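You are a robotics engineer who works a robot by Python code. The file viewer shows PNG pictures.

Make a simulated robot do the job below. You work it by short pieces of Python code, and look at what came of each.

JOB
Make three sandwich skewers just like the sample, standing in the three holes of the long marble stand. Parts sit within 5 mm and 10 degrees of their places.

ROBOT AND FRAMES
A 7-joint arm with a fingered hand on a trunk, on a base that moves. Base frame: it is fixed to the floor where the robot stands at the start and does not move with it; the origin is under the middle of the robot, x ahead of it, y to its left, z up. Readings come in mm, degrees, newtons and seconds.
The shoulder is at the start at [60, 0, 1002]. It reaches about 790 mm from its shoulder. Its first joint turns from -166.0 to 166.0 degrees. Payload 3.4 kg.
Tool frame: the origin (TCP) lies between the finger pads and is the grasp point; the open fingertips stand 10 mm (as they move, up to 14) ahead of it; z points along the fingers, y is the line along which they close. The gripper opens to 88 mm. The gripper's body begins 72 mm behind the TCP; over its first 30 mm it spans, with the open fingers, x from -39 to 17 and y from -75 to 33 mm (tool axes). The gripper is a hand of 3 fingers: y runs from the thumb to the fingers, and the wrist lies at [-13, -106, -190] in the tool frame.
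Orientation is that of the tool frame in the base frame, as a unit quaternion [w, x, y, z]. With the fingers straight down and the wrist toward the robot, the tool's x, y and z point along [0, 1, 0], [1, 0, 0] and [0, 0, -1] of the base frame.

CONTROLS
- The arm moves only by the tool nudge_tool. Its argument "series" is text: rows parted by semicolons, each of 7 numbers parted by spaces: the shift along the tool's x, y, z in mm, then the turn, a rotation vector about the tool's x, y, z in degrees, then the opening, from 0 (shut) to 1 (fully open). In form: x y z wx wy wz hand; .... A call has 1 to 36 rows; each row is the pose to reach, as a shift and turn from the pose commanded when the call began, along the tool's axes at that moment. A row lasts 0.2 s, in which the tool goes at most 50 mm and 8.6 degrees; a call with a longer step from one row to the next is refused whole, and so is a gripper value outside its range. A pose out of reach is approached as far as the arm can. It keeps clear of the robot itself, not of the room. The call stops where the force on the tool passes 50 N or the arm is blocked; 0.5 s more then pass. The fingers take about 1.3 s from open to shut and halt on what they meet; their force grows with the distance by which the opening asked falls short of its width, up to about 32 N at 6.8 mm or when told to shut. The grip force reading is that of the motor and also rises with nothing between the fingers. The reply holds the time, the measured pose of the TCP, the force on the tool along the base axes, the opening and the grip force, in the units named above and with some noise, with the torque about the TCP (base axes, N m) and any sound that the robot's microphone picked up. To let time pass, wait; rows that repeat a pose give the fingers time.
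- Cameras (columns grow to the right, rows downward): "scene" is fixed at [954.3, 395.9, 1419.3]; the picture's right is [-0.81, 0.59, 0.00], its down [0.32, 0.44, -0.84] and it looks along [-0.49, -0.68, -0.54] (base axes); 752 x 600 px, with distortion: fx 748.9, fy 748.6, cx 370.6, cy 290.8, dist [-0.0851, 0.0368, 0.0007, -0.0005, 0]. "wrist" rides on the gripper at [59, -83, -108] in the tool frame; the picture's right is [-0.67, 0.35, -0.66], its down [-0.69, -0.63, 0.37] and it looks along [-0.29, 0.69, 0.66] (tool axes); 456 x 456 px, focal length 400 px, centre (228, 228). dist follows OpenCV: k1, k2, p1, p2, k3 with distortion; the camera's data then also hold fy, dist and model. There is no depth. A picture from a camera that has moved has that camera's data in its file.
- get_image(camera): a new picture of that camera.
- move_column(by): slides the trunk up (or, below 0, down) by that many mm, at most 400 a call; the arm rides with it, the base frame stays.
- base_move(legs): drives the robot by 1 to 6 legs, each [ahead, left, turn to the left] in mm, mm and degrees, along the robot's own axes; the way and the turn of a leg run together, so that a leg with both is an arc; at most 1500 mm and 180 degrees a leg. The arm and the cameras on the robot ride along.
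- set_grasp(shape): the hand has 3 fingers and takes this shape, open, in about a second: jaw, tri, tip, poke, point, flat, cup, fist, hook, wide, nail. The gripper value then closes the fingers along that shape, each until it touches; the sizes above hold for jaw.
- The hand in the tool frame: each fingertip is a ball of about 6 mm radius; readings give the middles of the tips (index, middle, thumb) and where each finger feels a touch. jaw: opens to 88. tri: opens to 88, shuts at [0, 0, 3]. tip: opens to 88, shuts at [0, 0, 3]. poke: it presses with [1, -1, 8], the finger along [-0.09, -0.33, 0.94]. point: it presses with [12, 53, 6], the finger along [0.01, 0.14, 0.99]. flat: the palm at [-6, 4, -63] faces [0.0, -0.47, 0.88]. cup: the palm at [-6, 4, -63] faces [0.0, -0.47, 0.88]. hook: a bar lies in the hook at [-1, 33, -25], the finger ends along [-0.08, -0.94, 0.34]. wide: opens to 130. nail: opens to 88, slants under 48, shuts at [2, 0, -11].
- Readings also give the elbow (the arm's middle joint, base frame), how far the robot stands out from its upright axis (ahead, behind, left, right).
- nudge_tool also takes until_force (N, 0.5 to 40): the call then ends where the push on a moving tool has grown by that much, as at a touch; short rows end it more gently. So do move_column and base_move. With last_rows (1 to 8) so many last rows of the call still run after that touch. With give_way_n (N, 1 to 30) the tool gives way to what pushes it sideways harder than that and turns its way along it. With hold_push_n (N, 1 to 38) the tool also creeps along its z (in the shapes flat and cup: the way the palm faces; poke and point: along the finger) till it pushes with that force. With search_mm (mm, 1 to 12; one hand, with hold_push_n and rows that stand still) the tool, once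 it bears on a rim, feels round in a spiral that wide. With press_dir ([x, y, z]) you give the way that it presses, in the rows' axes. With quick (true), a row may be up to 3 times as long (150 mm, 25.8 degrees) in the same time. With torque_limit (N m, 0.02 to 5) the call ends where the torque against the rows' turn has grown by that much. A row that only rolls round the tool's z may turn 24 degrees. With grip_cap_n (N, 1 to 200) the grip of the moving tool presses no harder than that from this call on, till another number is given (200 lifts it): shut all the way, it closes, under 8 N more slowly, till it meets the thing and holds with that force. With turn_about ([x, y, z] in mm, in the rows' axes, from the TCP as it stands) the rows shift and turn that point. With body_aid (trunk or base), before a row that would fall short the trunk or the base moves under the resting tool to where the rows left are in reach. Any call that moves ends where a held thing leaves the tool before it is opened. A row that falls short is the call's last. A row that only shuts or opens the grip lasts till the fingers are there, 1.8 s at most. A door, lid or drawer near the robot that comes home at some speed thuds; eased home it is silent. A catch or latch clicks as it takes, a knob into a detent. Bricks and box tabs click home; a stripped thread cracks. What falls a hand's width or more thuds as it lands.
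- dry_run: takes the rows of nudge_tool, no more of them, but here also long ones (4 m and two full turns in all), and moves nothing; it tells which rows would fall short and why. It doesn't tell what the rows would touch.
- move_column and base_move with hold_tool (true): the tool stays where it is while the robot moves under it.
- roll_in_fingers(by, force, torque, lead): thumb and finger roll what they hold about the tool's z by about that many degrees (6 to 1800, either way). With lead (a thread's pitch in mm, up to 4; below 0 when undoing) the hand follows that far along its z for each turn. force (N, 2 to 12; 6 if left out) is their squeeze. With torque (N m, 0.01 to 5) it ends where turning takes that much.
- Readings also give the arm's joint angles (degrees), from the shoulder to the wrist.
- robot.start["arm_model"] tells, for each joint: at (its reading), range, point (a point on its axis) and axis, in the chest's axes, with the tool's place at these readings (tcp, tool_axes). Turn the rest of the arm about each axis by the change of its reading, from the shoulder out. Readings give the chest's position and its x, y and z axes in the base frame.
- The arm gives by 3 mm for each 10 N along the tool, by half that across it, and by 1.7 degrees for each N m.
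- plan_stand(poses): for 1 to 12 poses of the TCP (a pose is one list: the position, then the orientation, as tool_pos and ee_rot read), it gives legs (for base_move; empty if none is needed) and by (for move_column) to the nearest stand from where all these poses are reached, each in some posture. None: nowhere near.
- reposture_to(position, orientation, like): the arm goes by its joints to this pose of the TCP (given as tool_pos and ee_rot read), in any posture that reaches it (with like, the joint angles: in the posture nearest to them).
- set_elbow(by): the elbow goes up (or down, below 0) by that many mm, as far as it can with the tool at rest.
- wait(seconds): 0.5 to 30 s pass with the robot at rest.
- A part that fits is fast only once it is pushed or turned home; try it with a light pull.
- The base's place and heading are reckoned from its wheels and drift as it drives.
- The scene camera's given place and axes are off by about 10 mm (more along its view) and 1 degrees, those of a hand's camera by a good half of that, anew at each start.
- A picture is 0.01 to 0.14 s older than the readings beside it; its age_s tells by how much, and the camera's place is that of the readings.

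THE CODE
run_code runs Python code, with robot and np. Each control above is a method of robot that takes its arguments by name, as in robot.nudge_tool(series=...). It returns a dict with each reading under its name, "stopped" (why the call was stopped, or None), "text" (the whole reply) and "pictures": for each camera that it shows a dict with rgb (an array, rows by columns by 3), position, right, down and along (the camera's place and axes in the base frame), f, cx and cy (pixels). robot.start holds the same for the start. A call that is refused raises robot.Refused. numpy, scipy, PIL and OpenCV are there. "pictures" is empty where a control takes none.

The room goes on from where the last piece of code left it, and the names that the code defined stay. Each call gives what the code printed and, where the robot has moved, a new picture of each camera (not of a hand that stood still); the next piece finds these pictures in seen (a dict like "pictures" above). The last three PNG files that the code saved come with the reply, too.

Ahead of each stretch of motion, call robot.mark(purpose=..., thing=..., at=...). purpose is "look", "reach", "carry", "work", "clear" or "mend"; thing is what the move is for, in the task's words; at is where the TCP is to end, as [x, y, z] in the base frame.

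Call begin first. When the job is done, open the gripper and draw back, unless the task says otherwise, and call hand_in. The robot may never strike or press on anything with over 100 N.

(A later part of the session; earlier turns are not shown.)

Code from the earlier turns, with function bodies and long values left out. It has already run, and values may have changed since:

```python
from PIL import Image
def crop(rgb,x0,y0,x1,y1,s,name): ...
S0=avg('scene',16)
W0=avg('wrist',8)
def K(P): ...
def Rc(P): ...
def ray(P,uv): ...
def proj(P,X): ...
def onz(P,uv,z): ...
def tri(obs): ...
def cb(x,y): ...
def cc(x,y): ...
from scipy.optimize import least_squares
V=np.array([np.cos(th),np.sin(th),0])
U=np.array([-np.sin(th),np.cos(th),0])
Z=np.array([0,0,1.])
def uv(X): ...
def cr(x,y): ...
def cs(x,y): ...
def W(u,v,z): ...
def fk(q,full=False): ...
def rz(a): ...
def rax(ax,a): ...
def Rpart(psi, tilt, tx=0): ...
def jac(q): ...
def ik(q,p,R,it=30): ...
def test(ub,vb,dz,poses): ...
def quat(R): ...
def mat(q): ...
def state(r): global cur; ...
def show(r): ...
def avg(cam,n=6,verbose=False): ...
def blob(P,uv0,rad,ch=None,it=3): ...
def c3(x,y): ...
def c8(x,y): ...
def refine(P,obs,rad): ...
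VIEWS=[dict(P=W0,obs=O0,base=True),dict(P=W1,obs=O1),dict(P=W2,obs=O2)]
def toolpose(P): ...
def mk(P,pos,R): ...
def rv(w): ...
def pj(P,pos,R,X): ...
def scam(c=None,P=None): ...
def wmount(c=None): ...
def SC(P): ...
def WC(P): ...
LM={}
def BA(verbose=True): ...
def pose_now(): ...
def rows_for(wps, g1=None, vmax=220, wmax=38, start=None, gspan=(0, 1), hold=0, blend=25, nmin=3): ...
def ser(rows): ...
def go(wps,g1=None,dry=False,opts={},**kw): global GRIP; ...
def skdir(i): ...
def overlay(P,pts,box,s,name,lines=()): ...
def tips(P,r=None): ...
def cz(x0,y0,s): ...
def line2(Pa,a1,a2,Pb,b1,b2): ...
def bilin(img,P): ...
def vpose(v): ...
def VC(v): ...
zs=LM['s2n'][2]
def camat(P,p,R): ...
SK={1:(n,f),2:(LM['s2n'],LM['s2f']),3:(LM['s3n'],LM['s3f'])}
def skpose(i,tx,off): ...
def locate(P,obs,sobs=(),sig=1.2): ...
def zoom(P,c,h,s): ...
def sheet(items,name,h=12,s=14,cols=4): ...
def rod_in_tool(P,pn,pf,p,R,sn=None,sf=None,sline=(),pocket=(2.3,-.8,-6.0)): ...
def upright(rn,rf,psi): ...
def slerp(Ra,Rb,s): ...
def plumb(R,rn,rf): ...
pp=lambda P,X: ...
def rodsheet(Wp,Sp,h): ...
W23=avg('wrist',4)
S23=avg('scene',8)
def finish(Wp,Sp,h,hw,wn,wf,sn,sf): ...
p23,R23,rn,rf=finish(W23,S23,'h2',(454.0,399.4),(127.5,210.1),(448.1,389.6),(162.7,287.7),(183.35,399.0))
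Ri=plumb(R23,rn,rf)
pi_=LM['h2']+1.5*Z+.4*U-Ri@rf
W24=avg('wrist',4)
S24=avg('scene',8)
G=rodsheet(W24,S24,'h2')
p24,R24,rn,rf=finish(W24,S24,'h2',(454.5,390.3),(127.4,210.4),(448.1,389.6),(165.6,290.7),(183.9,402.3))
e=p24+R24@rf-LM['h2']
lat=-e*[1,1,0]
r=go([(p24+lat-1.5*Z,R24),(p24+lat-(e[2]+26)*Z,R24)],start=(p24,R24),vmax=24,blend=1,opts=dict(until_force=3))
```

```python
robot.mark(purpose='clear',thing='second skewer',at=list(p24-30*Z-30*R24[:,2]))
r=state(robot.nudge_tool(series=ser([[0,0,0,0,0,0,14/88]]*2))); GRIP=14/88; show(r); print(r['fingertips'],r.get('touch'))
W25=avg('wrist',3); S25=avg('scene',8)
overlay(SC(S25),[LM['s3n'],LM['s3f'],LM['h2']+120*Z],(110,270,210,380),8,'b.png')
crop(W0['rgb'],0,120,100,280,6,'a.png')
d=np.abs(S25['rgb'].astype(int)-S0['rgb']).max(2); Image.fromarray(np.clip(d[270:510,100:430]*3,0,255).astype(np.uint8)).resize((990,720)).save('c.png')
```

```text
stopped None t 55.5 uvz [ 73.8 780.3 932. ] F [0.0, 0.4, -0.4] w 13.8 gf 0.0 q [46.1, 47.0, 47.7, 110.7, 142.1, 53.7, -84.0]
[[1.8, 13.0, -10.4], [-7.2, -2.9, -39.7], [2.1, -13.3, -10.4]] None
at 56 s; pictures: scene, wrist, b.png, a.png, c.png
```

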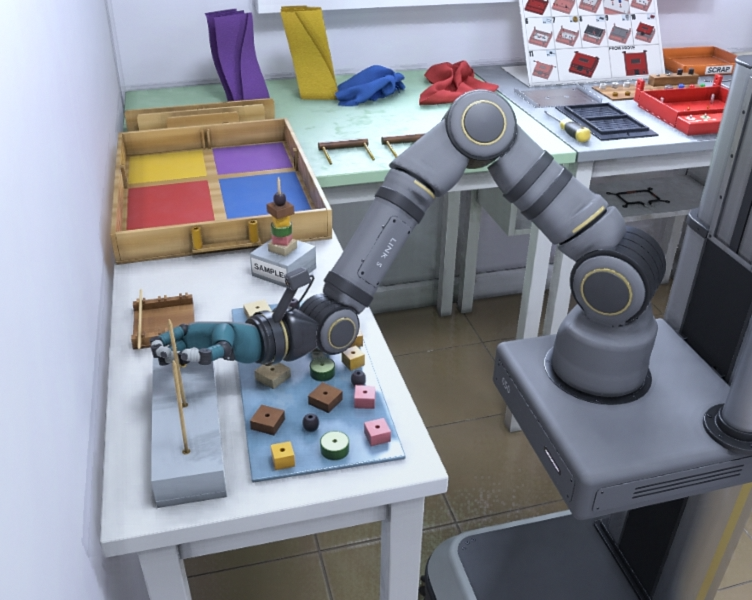

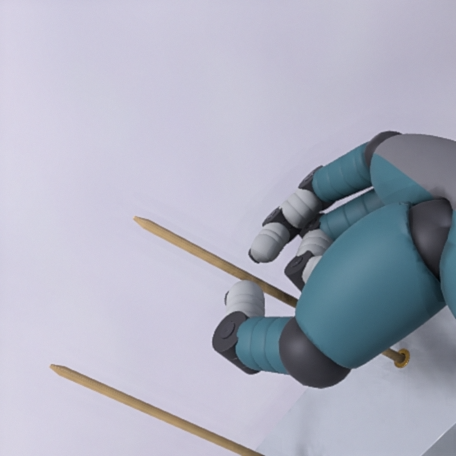

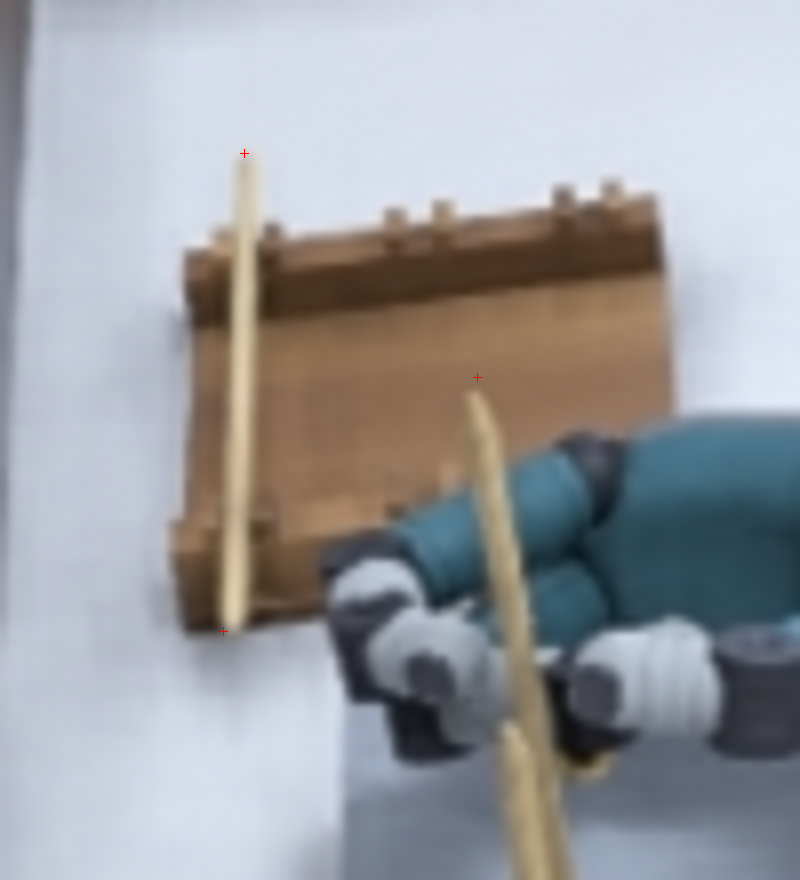

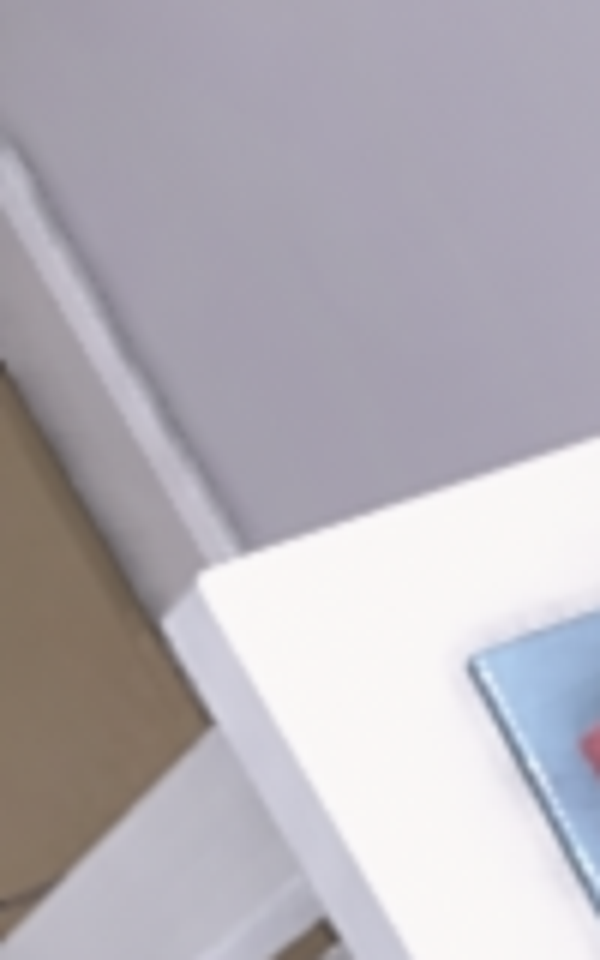

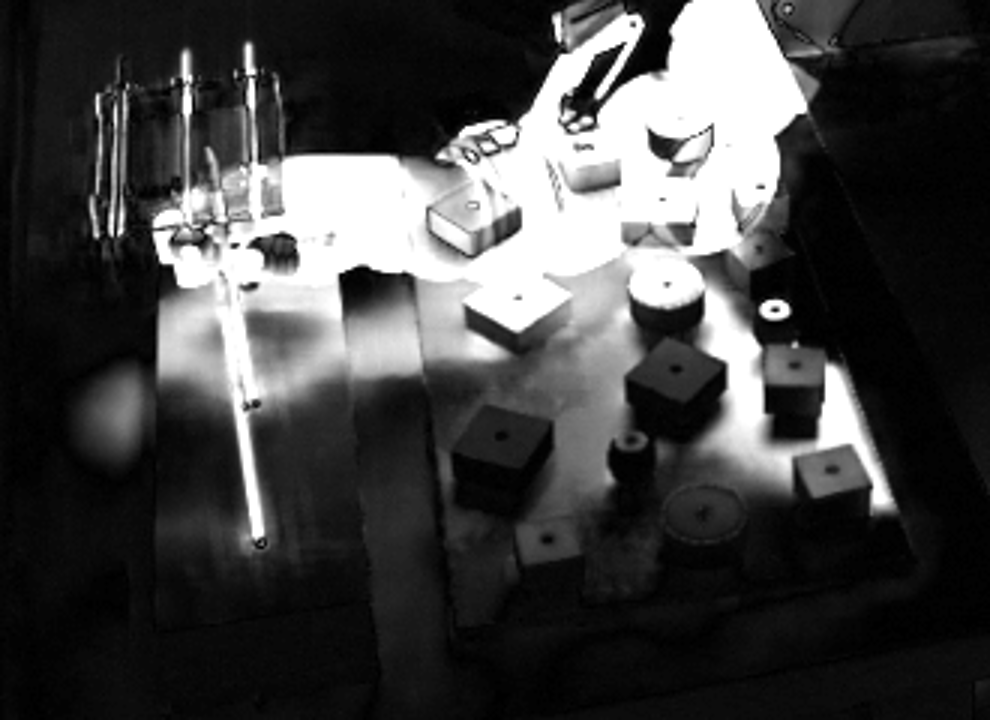

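```python
c0=VC(VIEWS[0]); a=cz(0,120,6)
for q in[(3,365),(160,628)]: print('baseboard foot',uv(onz(c0,a(*q),0)))
b=cz(110,270,8); s=SC(S25)
n3,f3=onz(s,b(233,632),zs),onz(s,b(248,153),zs); print(uv(n3),uv(f3),uv(LM['s3n']),uv(LM['s3f']))
for q in[(118,60),(124,92)]:
    d=ray(s,q); print('corner ray',[uv(s['position']+t*d).round(0) for t in(1700,1800,1900)])
```

```text
baseboard foot [563.55 868.15   0.  ]
baseboard foot [401.94 873.62   0.  ]
[-84.49 833.68 839.25] [-233.11  833.93  839.25] [-85.08 835.21 839.25] [-233.37  834.57  839.26]
corner ray [array([-906.,  872.,  996.]), array([-1003.,   881.,   971.]), array([-1099.,   889.,   946.])]
corner ray [array([-889.,  869.,  933.]), array([-984.,  877.,  904.]), array([-1080.,   885.,   875.])]
at 56 s; pictures: none, as the robot has not moved
```

```python
SK[3]=(n3,f3)
p25,R25=toolpose(W25)
p,R=skpose(3,-21,98); pg=p-R@np.array([2.3,-.6,-7.5]); print(uv(pg))
back=-R25[:,2].copy(); back[2]=0; back/=np.linalg.norm(back)
wp=[(p25+35*back+20*Z,R25),(W(-30,780,965),slerp(R25,R,.42)),(pg+50*Z+10*U-10*V,slerp(R25,R,.97)),(pg+14*Z-1.5*V,R)]
rows=rows_for(wp,start=(p25,R25),vmax=200,wmax=40,blend=20)
tr=np.array([[uv(p25+R25@r_[:3]+R25@rv(r_[3:6])@x) for x in([2,13,-5],[5,42,-25],[-13,-106,-190])] for r_ in rows]); print(tr.reshape(len(rows),-1).round(0))
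go(wp,10.5/88,start=(p25,R25),vmax=200,wmax=40,blend=20,dry=True)
```

```text
[-137.41  837.02  832.46]
[[  54.  784.  937.   22.  799.  932.  -36.  589.  886.]
 [  33.  773.  950.    1.  788.  945.  -58.  579.  902.]
 [  18.  775.  955.  -14.  790.  955.  -80.  580.  922.]
 [   5.  778.  959.  -26.  794.  963.  -98.  584.  942.]
 [  -8.  781.  963.  -38.  797.  971. -114.  588.  963.]
 [ -20.  785.  967.  -50.  801.  978. -128.  593.  984.]
 [ -33.  788.  970.  -60.  805.  986. -138.  597. 1004.]
 [ -45.  793.  965.  -70.  810.  985. -146.  604. 1017.]
 [ -58.  800.  955.  -79.  817.  977. -152.  612. 1022.]
 [ -70.  807.  944.  -88.  825.  969. -155.  620. 1026.]
 [ -82.  813.  933.  -96.  832.  960. -157.  629. 1029.]
 [ -94.  820.  922. -104.  839.  950. -156.  637. 1029.]
 [-106.  827.  911. -112.  846.  940. -154.  646. 1028.]
 [-118.  833.  899. -120.  853.  929. -150.  654. 1024.]
 [-128.  840.  881. -127.  859.  911. -149.  662. 1010.]
 [-134.  844.  862. -131.  864.  892. -150.  667.  992.]
 [-135.  846.  856. -132.  866.  885. -151.  668.  986.]]
17 every row is in reach
fingertips at the last pose, as now bent (base frame): [[724.0, -453.0, 860.0], [697.0, -452.0, 883.0], [701.0, -444.0, 852.0]]
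at 56 s; pictures: scene, wrist
```

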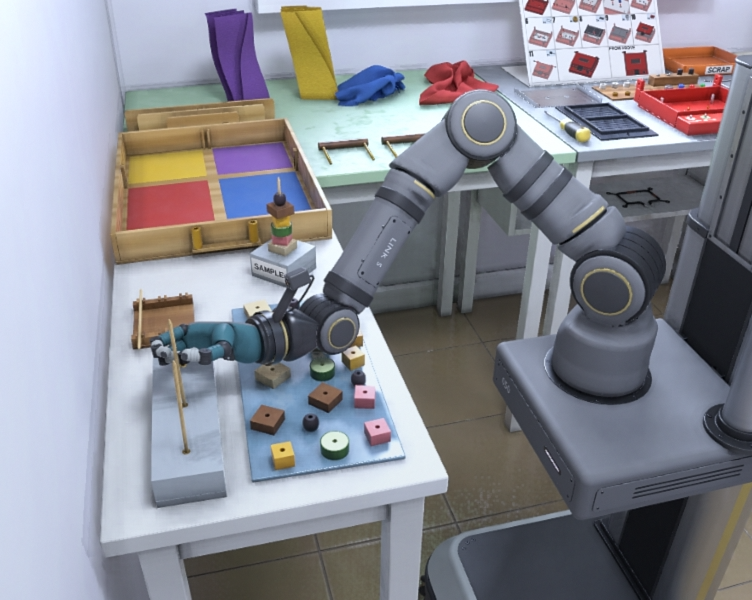

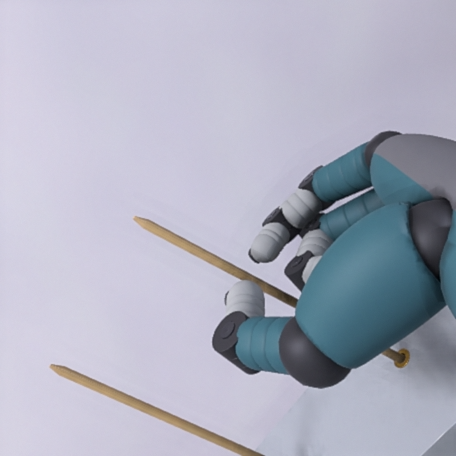

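```python
robot.mark(purpose='reach',thing='third skewer',at=list(pg))
r=go(wp,10.5/88,start=(p25,R25),vmax=200,wmax=40,blend=20,gspan=(.5,.55),hold=1); print(r['fingertips'])
W26=avg('wrist',4); S26=avg('scene',8)
overlay(WC(W26),tips(W26)+[n3,f3],(90,110,410,456),3,'a.png');
overlay(SC(S26),tips(W26),(95,265,185,365),10,'b.png');
```

```text
stopped None t 59.5 uvz [-139.5  834.4  846.4] F [-0.4, 0.0, -0.7] w 10.5 gf 0.1 q [32.9, 40.2, 19.2, 79.5, 46.9, 10.6, -66.3]
   err [-2.5 -0.9  0.7] [0.01 0.25 0.05] n 18
[[2.0, 12.0, -9.9], [-7.1, -3.1, -38.7], [1.9, -12.5, -10.4]]
at 60 s; pictures: scene, wrist, a.png, b.png
```

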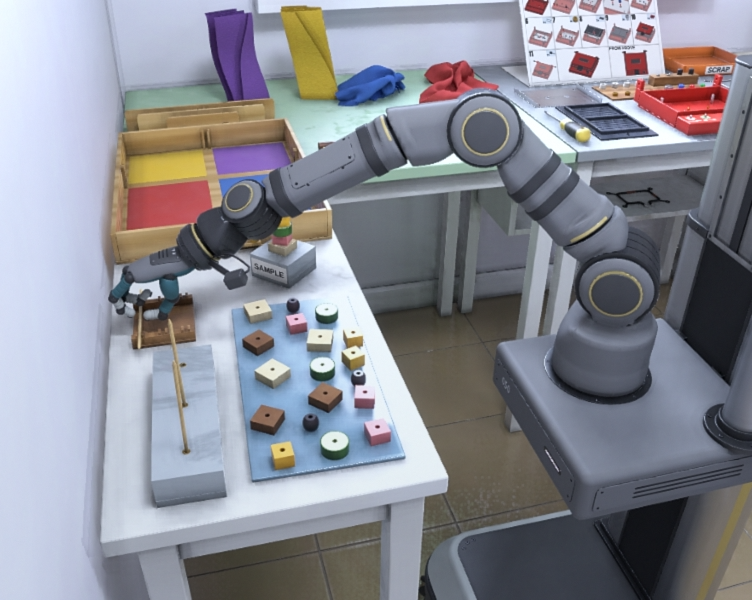

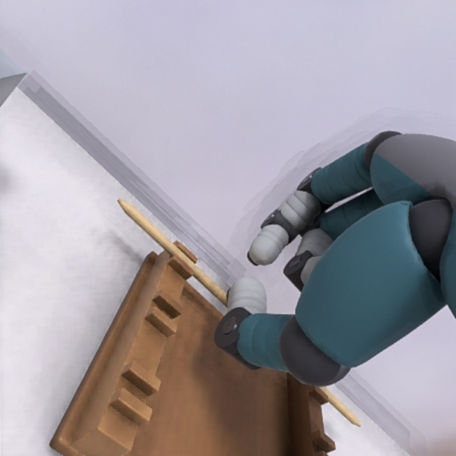

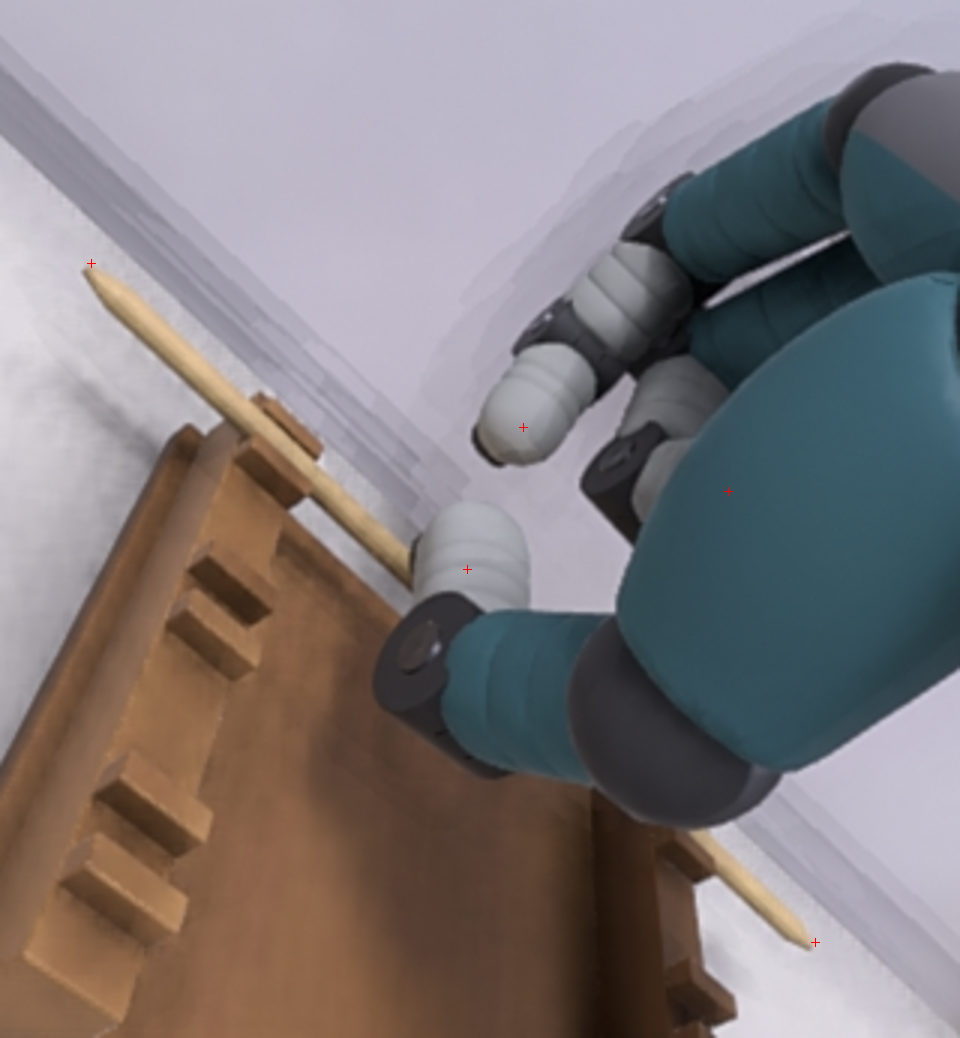

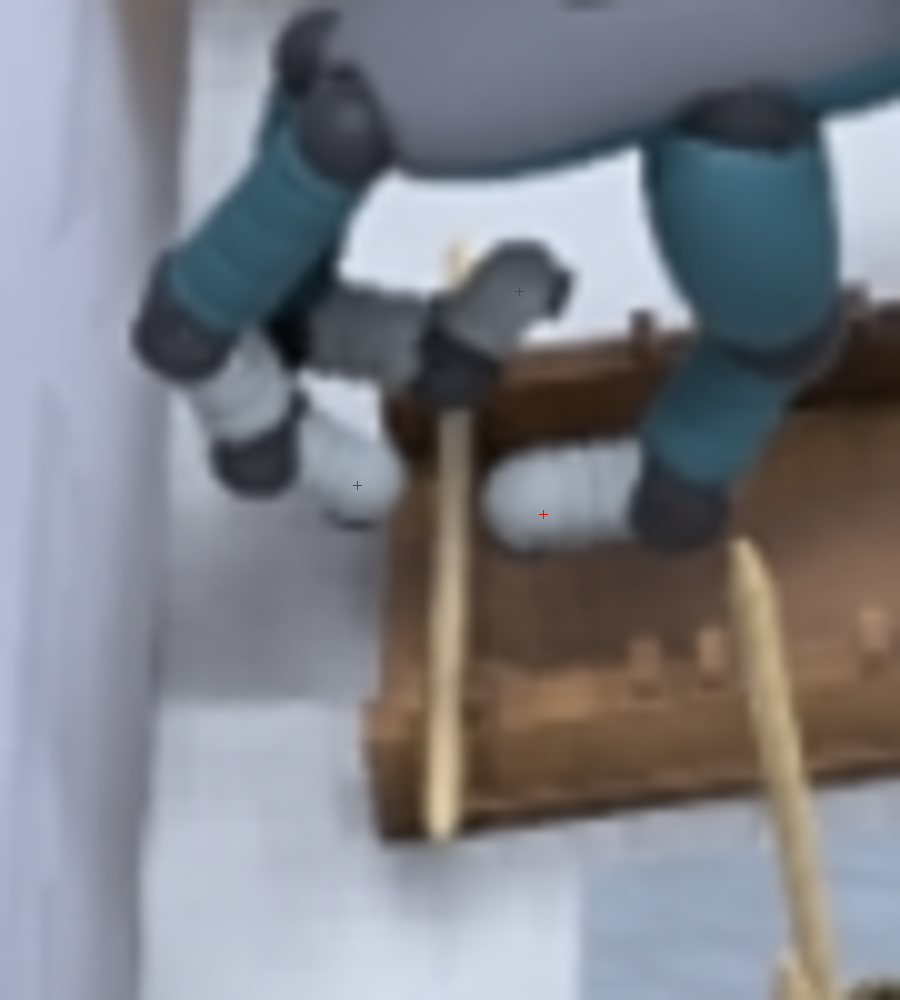

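```python
a=cz(90,110,3); b=cz(95,265,10); FT=np.array(cur['fingertips'])
p26,R26,d=locate(W26,[(n3,a(86,268),.6),(f3,a(812,947),.6)],[(FT[0],b(356,480),1),(FT[2],b(531,500),1)],sig=1.5); print(d,uv(p26-pg))
pg2=pg+R@np.array([0,0,.8])
r=go([(pg2+8*Z,R),(pg2,R)],start=(p26,R26),vmax=35,blend=4,hold=1)
W27=avg('wrist',4); S27=avg('scene',8)
overlay(WC(W27),tips(W27)+[n3,f3],(90,110,410,456),3,'a.png');
overlay(SC(S27),tips(W27),(95,265,185,365),10,'b.png');
```

```text
locate res [-0.1  0.  -0.  -0.1 -0.4  0.1  0.7  1.   0.3 -0.1  0.5 -0.   0.   0.1]
[ 0.48 -0.22  0.71 -0.    0.    0.02] [-2.55 -1.83 15.42]
stopped None t 60.9 uvz [-136.4  837.   831.1] F [0.8, 0.5, 0.0] w 10.5 gf 0.1 q [34.7, 42.6, 22.6, 79.9, 47.2, 8.0, -68.9]
   err [ 0.7 -0.7 -0.8] [0.02 0.37 0.02] n 6
at 61 s; pictures: scene, wrist, a.png, b.png
```

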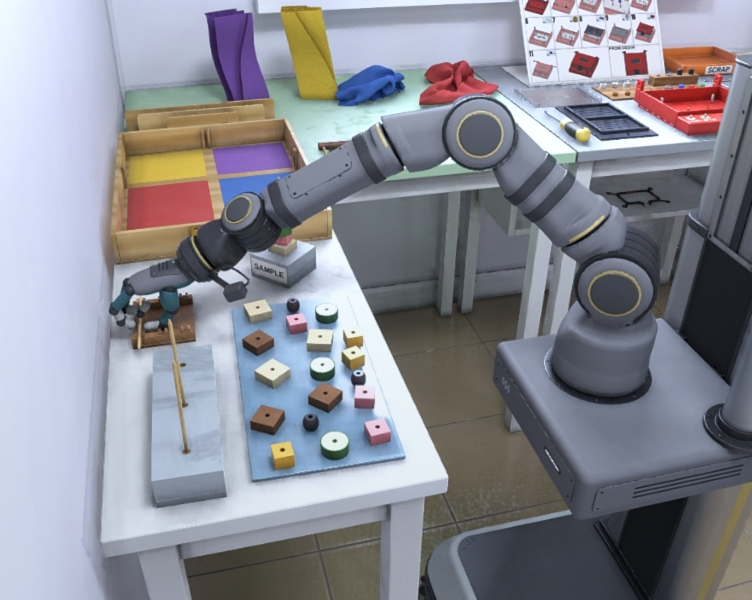

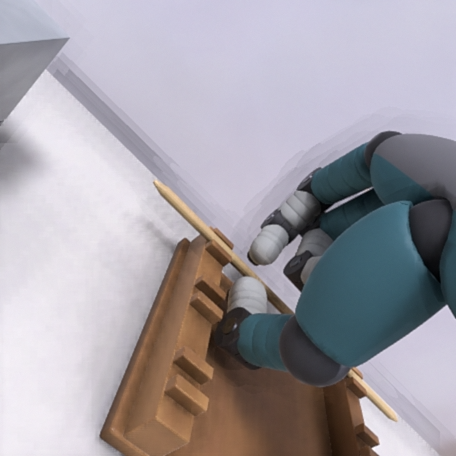

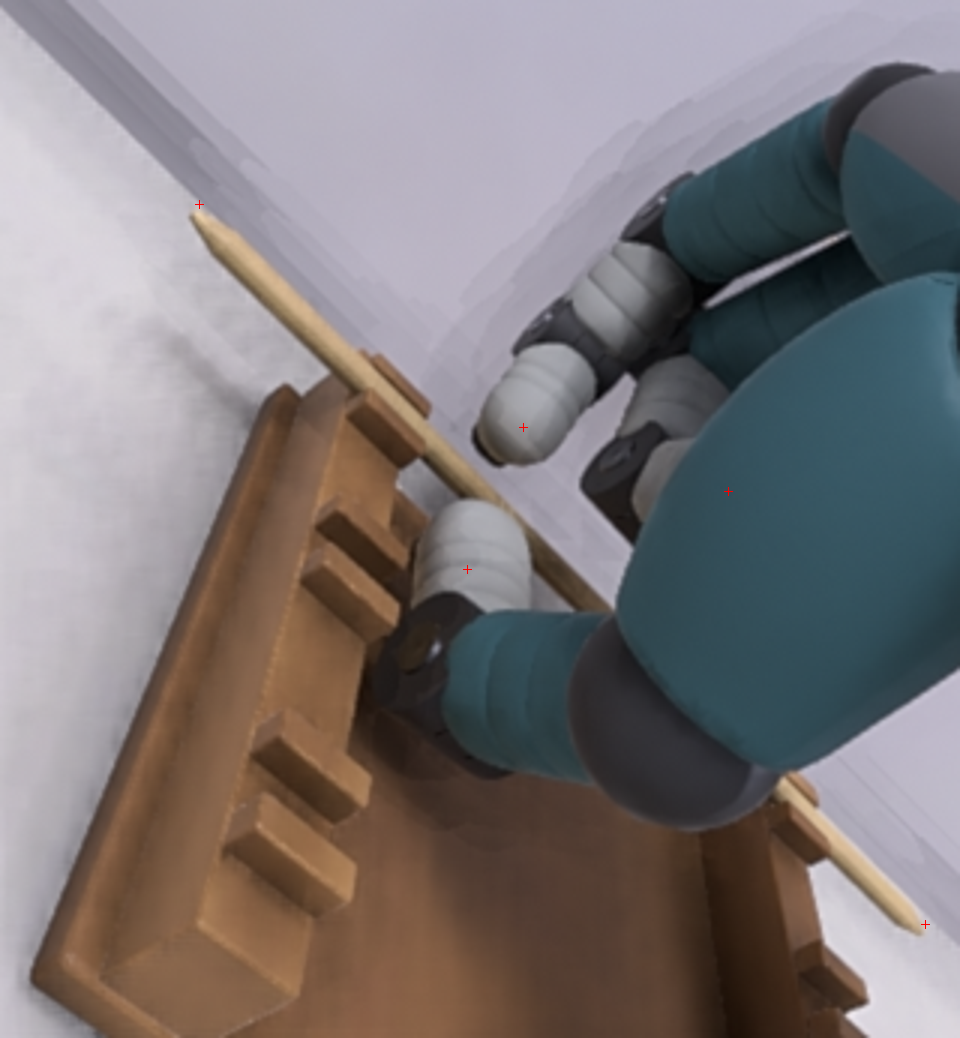

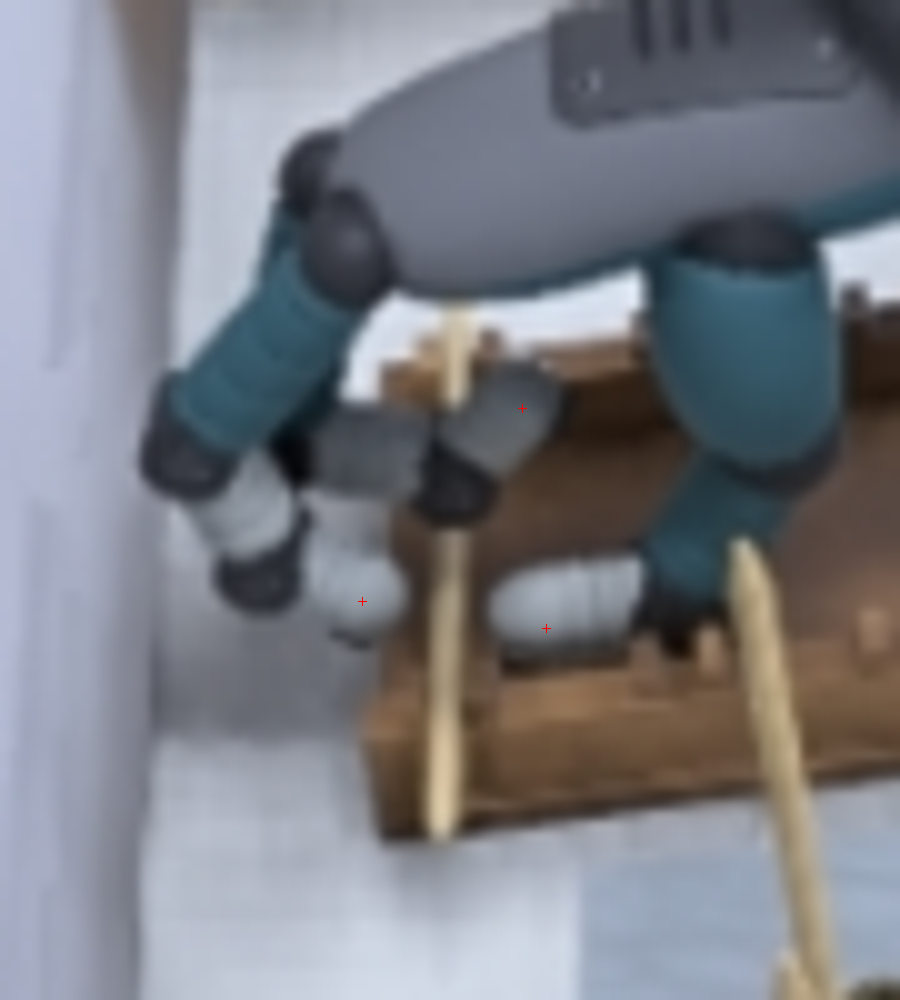

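```python
p27,R27,d=locate(W27,[(n3,a(193,212),.6),(f3,a(923,933),.6)],[(FT[0],b(362,595),1),(FT[2],b(535,610),1)],sig=1.5); e=R27.T@(p-p27); print(d,'now',e)
d=[0,float(np.clip(e[1]+.5,-1,1)),float(np.clip(e[2]+7.6,-1.5,1.5)),0,0,0]; print(d)
rows=[d+[GRIP],d+[0]]+[d+[0]]*2
r=state(robot.nudge_tool(series=ser(rows),grip_cap_n=5)); GRIP=0; show(r); print(r['fingertips'],r.get('touch'))
robot.mark(purpose='carry',thing='third skewer',at=list(LM['h3']+70*Z))
if r.get('touch') and r['touch'][0] and r['touch'][2]:
    q,Q=pose_now(); r=go([(q+14*Z,Q)],vmax=35,hold=1); print(r['fingertips'],r.get('touch'))
W28=avg('wrist',3); S28=avg('scene',5)
overlay(WC(W28),tips(W28),(90,110,456,456),3,'a.png');
```

```text
locate res [ 0.   0.1 -0.2 -0.3 -0.9  0.3  0.3  1.5  0.6 -0.2  0.5  0.1 -0.   0.3]
[ 0.97 -0.27  0.75  0.01 -0.    0.05] now [ 1.44 -0.86 -8.47]
[0, -0.3590510942121168, -0.8652869868625821, 0, 0, 0]
stopped None t 62.5 uvz [-136.   835.6  831.2] F [-0.1, 0.4, 0.5] w 0.0 gf 5.8 q [35.1, 42.3, 22.9, 80.2, 47.2, 7.9, -69.0]
[[4.0, 5.1, -9.8], [-7.1, -3.0, -45.6], [3.0, -7.1, -12.9]] [[1.9, 0.7, -6.5], None, [1.4, -1.7, -6.9]]
stopped None t 63.8 uvz [-137.8  836.1  844.5] F [0.4, 0.1, 0.4] w 0.0 gf 5.6 q [32.7, 40.5, 19.4, 79.5, 46.7, 10.1, -66.0]
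   err [1.8 0.3 0.3] [ 0.07 -0.13 -0.09] n 6
[[4.0, 5.1, -9.8], [-5.5, -2.4, -48.0], [3.0, -6.0, -12.0]] [[2.0, 0.7, -6.8], None, [1.5, -2.0, -6.9]]
at 64 s; pictures: scene, wrist, a.png
```

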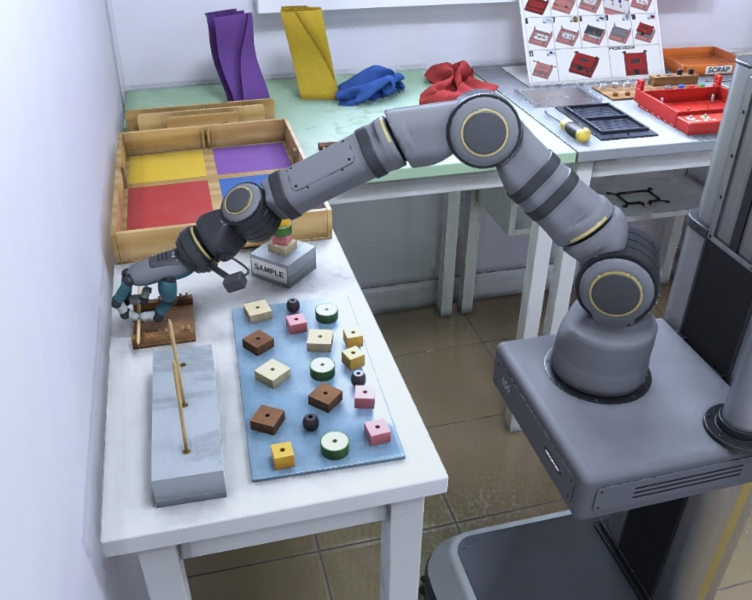

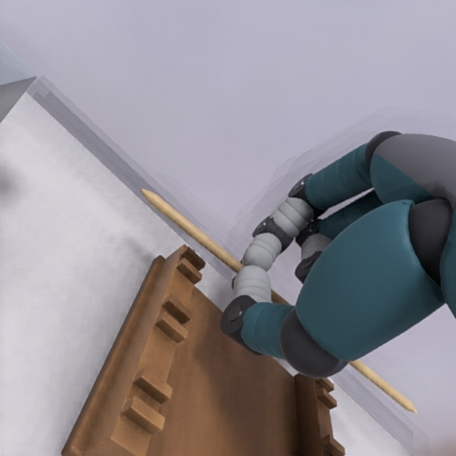

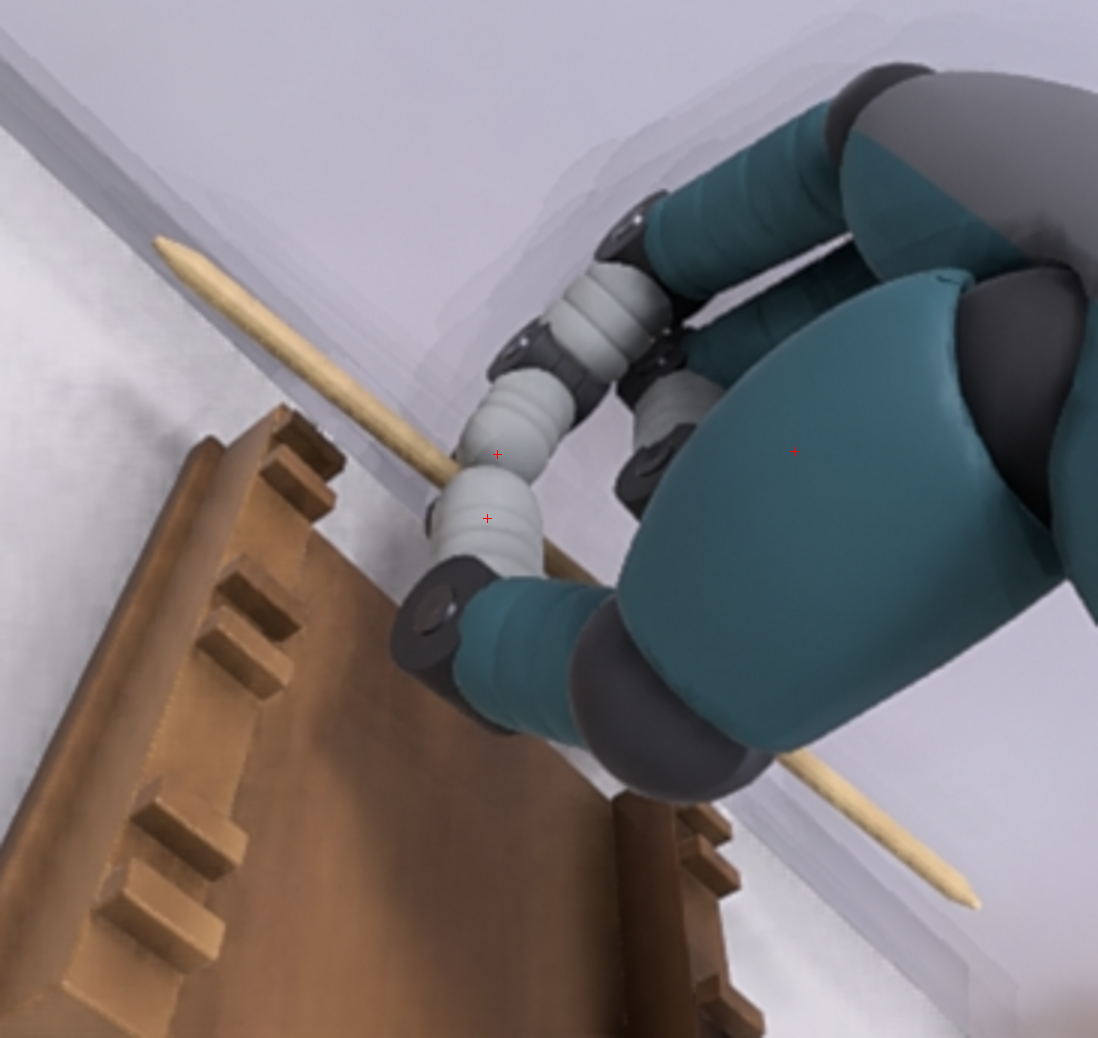

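```python
p28,R28=toolpose(W28)
rn,rf,_=rod_in_tool(W28,a(154,239),a(980,907),p28,R28,pocket=(2.3,-1,-6)); print(rn,rf)
pk=np.array([2.3,-1,-5.5]); dpr=np.array([147,-5,29.]); dpr/=np.linalg.norm(dpr)
rn,rf=pk+dpr*np.linalg.norm(rn-pk),pk-dpr*np.linalg.norm(rf-pk)
Ri=plumb(Rpart(-30,90),rn,rf); pi_=LM['h3']+10*Z-Ri@rf
wp=[(p28+45*Z-12*V,slerp(R28,Ri,.05)),(W(-75,795,965),slerp(R28,Ri,.55)),(pi_+12*Z-15*U,slerp(R28,Ri,.95)),(pi_,Ri)]
rows=rows_for(wp,start=(p28,R28),vmax=160,wmax=36,blend=20)
tr=np.array([[uv(p28+R28@r_[:3]+R28@rv(r_[3:6])@x) for x in(rf,rn,[-13,-106,-190])] for r_ in rows]); print(tr.reshape(len(rows),-1).round(0))
assert tr[2:,0,2].min()>868 and tr[:,2,0].min()>-190
r=go(wp,start=(p28,R28),vmax=160,wmax=36,blend=20,hold=1); print(r['fingertips'],r.get('touch'))
W29=avg('wrist',4); S29=avg('scene',8); G=rodsheet(W29,S29,'h3'); print(G)
```

```text
rod res [-0.  -0.1  1.1  1.3  0.  -0.  -0.  -0.2  0.3 -0.2  0.2]
[52.61 -1.29 -1.14] [-95.76   1.85 -17.46]
[[-231.  827.  876.  -84.  833.  850. -152.  667.  994.]
 [-232.  820.  896.  -84.  827.  877. -158.  660. 1016.]
 [-228.  814.  904.  -78.  821.  901. -165.  653. 1030.]
 [-219.  809.  903.  -71.  817.  918. -172.  647. 1033.]
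 [-209.  805.  901.  -64.  813.  935. -177.  640. 1035.]
 [-197.  800.  900.  -57.  809.  952. -182.  634. 1034.]
 [-184.  796.  899.  -52.  805.  969. -184.  628. 1033.]
 [-169.  791.  899.  -47.  800.  985. -185.  623. 1029.]
 [-153.  788.  899.  -43.  796. 1000. -184.  617. 1025.]
 [-135.  785.  896.  -38.  792. 1010. -180.  612. 1014.]
 [-115.  783.  891.  -34.  790. 1016. -174.  609. 1000.]
 [ -95.  781.  887.  -30.  787. 1021. -166.  605.  986.]
 [ -73.  779.  885.  -26.  784. 1026. -155.  602.  972.]
 [ -52.  778.  884.  -22.  780. 1030. -142.  599.  958.]
 [ -31.  777.  881.  -18.  778. 1030. -128.  597.  943.]
 [ -15.  777.  874.  -12.  777. 1024. -115.  596.  929.]
 [  -9.  777.  871.   -9.  777. 1021. -110.  596.  923.]]
stopped None t 67.7 uvz [ -4.4 779.5 969.1] F [0.8, 0.6, 0.3] w 0.0 gf 4.8 q [58.3, 42.7, 49.8, 106.8, 125.4, 47.9, -71.7]
   err [-0.3 -0.4  1.4] [ 0.09 -0.4  -0.01] n 18
[[3.8, 3.2, -11.8], [-5.5, -2.4, -48.0], [3.0, -6.0, -12.0]] [[3.2, 1.0, -7.7], None, [2.7, -3.0, -5.5]]
[array([132.81, 199.86]), array([431.21, 408.63]), array([450.63, 422.16]), array([164.31, 247.76]), array([180.96, 357.02]), array([182.33, 364.54])]
at 68 s; pictures: scene, wrist, a.png
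```

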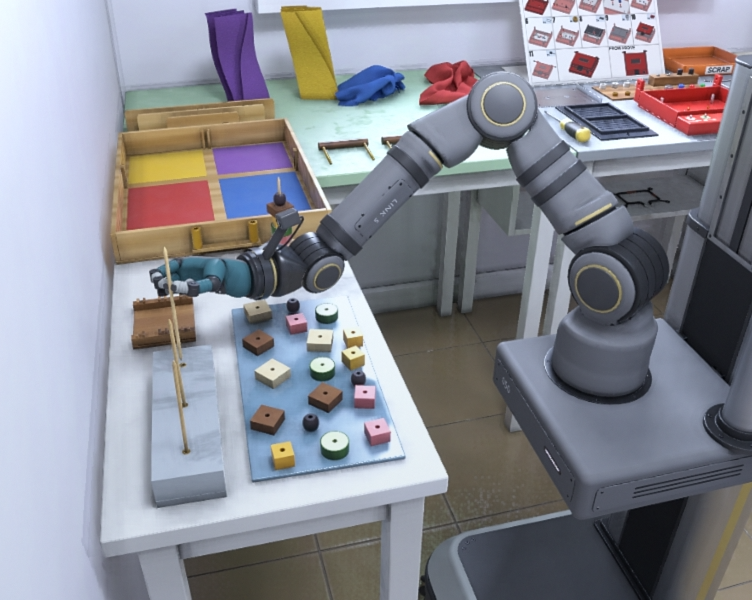

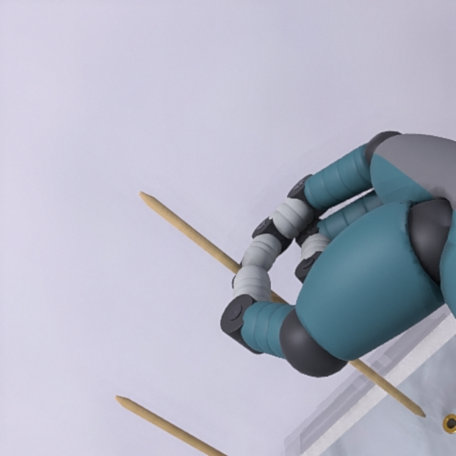

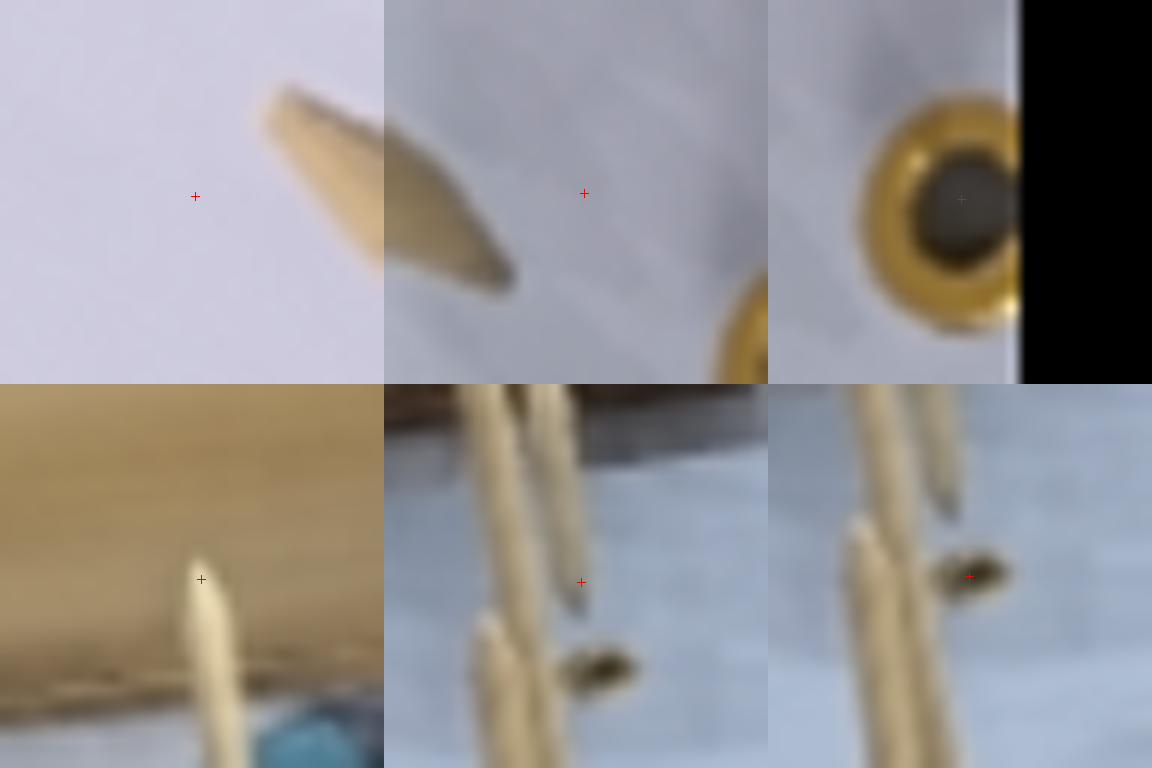

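```python
def off(g,mark,px): return np.array(g)+(np.array(px,float)-mark)/12
p29,R29,rn,rf=finish(W29,S29,'h3',off(G[2],(961,199),(964,210)),off(G[0],(195,196),(277,100)),off(G[1],(584,193),(512,284)),off(G[3],(201,579),(197,556)),off(G[4],(581,582),(580,618)))
Ri=plumb(R29,rn,rf); pi_=LM['h3']+2*Z-Ri@rf
r=go([(pi_,Ri)],start=(p29,R29),vmax=28,wmax=12,hold=1); print(r['fingertips'],r.get('touch'))
W30=avg('wrist',4); S30=avg('scene',8); G=rodsheet(W30,S30,'h3'); print(G)
```

```text
[ 0.5 -0.1  1.1  0.9 -0.  -0.2  0.3  0.1 -0.1  0.  -0.   0.  -0.1  0.2  0.1  0.5 -0.2 -0.5  0.  -0.1]
top [ -4.66  -0.37 160.65] tip [ 4.39  0.62 10.37]
stopped None t 69.0 uvz [ -4.  779.2 960.4] F [-0.2, -0.2, -0.7] w 0.0 gf 5.2 q [57.6, 42.3, 48.6, 106.8, 124.5, 47.1, -73.5]
   err [-1.5 -1.4  0.7] [-0.16  0.03 -0.01] n 5
[[3.8, 3.2, -11.8], [-5.5, -2.4, -48.0], [3.0, -6.0, -12.0]] [[3.3, 0.9, -7.0], None, [2.4, -3.5, -5.5]]
[array([139.62, 191.87]), array([425.17, 416.28]), array([424.9 , 419.66]), array([165.89, 253.24]), array([183.12, 361.65]), array([182.33, 364.54])]
at 69 s; pictures: scene, wrist, a.png
```

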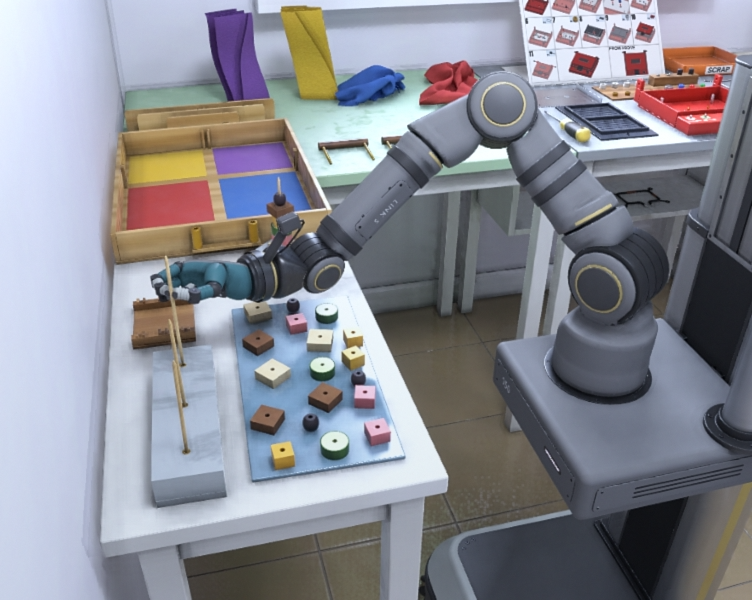

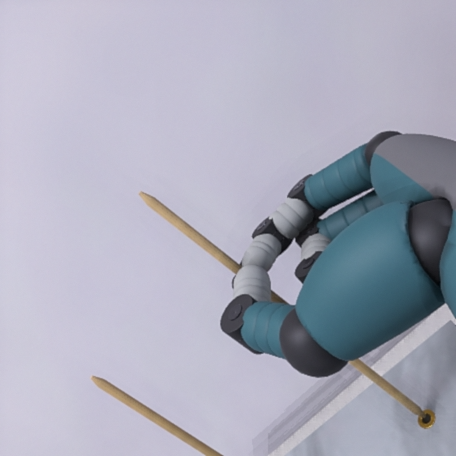

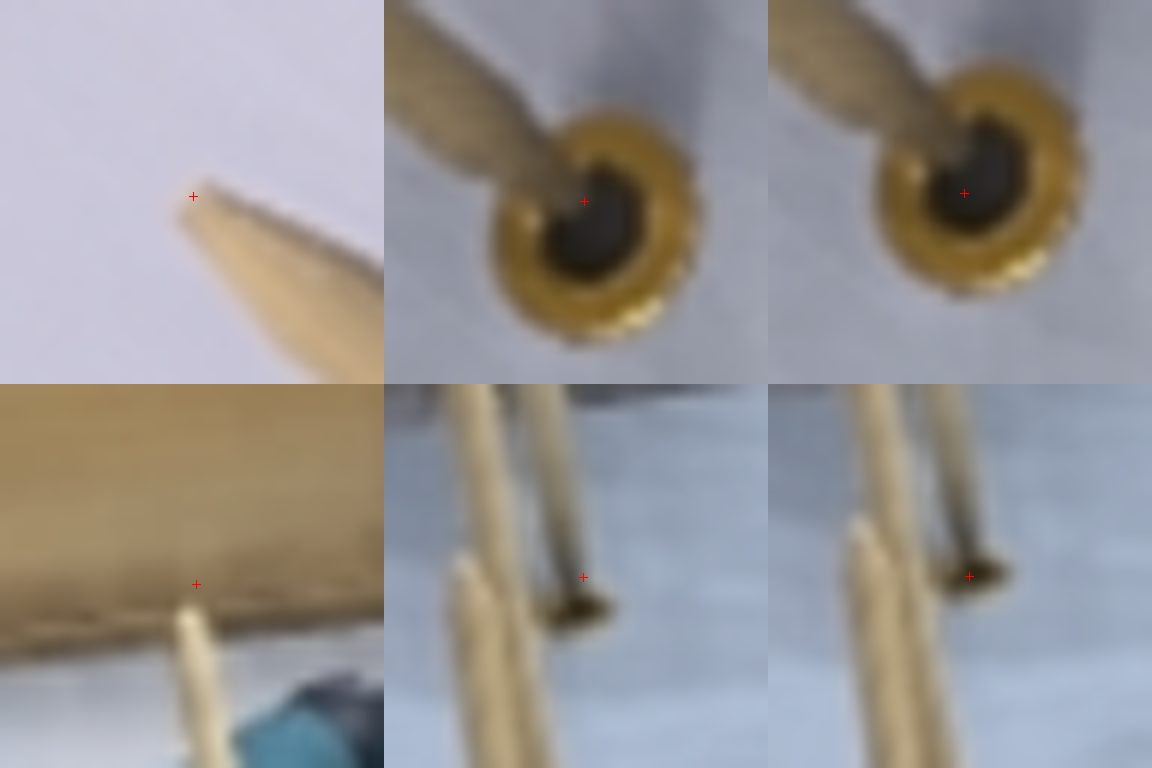

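```python
p30,R30,rn,rf=finish(W30,S30,'h3',off(G[2],(964,193),(980,179)),off(G[0],(193,196),(190,197)),off(G[1],(584,201),(581,203)),off(G[3],(196,584),(189,604)),off(G[4],(583,577),(575,598)))
e=p30+R30@rf-LM['h3']; lat=-e*[1,1,0]
assert np.linalg.norm(lat)<2
r=go([(p30+lat-1.5*Z,R30),(p30+lat-(e[2]+27)*Z,R30)],start=(p30,R30),vmax=24,blend=1,opts=dict(until_force=3)); print(r['fingertips'],r.get('touch'))
if r['stopped'] is None:
    robot.mark(purpose='clear',thing='third skewer',at=list(p30-30*Z-30*R30[:,2]))
    r=state(robot.nudge_tool(series=ser([[0,0,0,0,0,0,14/88]]*2))); GRIP=14/88; show(r); print(r['fingertips'],r.get('touch'))
W31=avg('wrist',3); S31=avg('scene',10)
overlay(SC(S31),[LM[h]+120*Z for h in('h1','h2','h3')],(130,260,230,470),5,'b.png');
```

```text
[ 0.6 -0.1  1.   0.8  1.1  0.6 -1.  -0.  -0.3  0.   0.1  0.3 -0.1  0.2 -0.1 -0.3 -0.2 -0.5 -0.1 -0.2]
top [ -0.1   -0.56 152.09] tip [-0.39 -0.26  1.49]
stopped None t 71.1 uvz [ -3.  779.4 932.1] F [-0.4, -0.3, 1.0] w 0.0 gf 4.9 q [56.0, 46.2, 46.3, 106.8, 124.5, 49.5, -77.0]
   err [ 1.8 -1.5  0.2] [ 0.17  0.09 -0.02] n 9
[[3.8, 3.2, -11.8], [-5.5, -2.4, -48.0], [3.0, -6.0, -12.0]] [[2.2, 0.8, -6.7], None, [2.2, -3.1, -5.5]]
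stopped None t 72.5 uvz [ -2.9 779.3 932.1] F [0.6, 0.3, 0.7] w 14.6 gf 0.0 q [56.0, 46.1, 46.3, 106.8, 124.5, 49.4, -77.0]
[[2.1, 13.3, -10.8], [-7.6, -2.8, -40.1], [2.4, -14.2, -12.9]] None
at 72 s; pictures: scene, wrist, b.png
```

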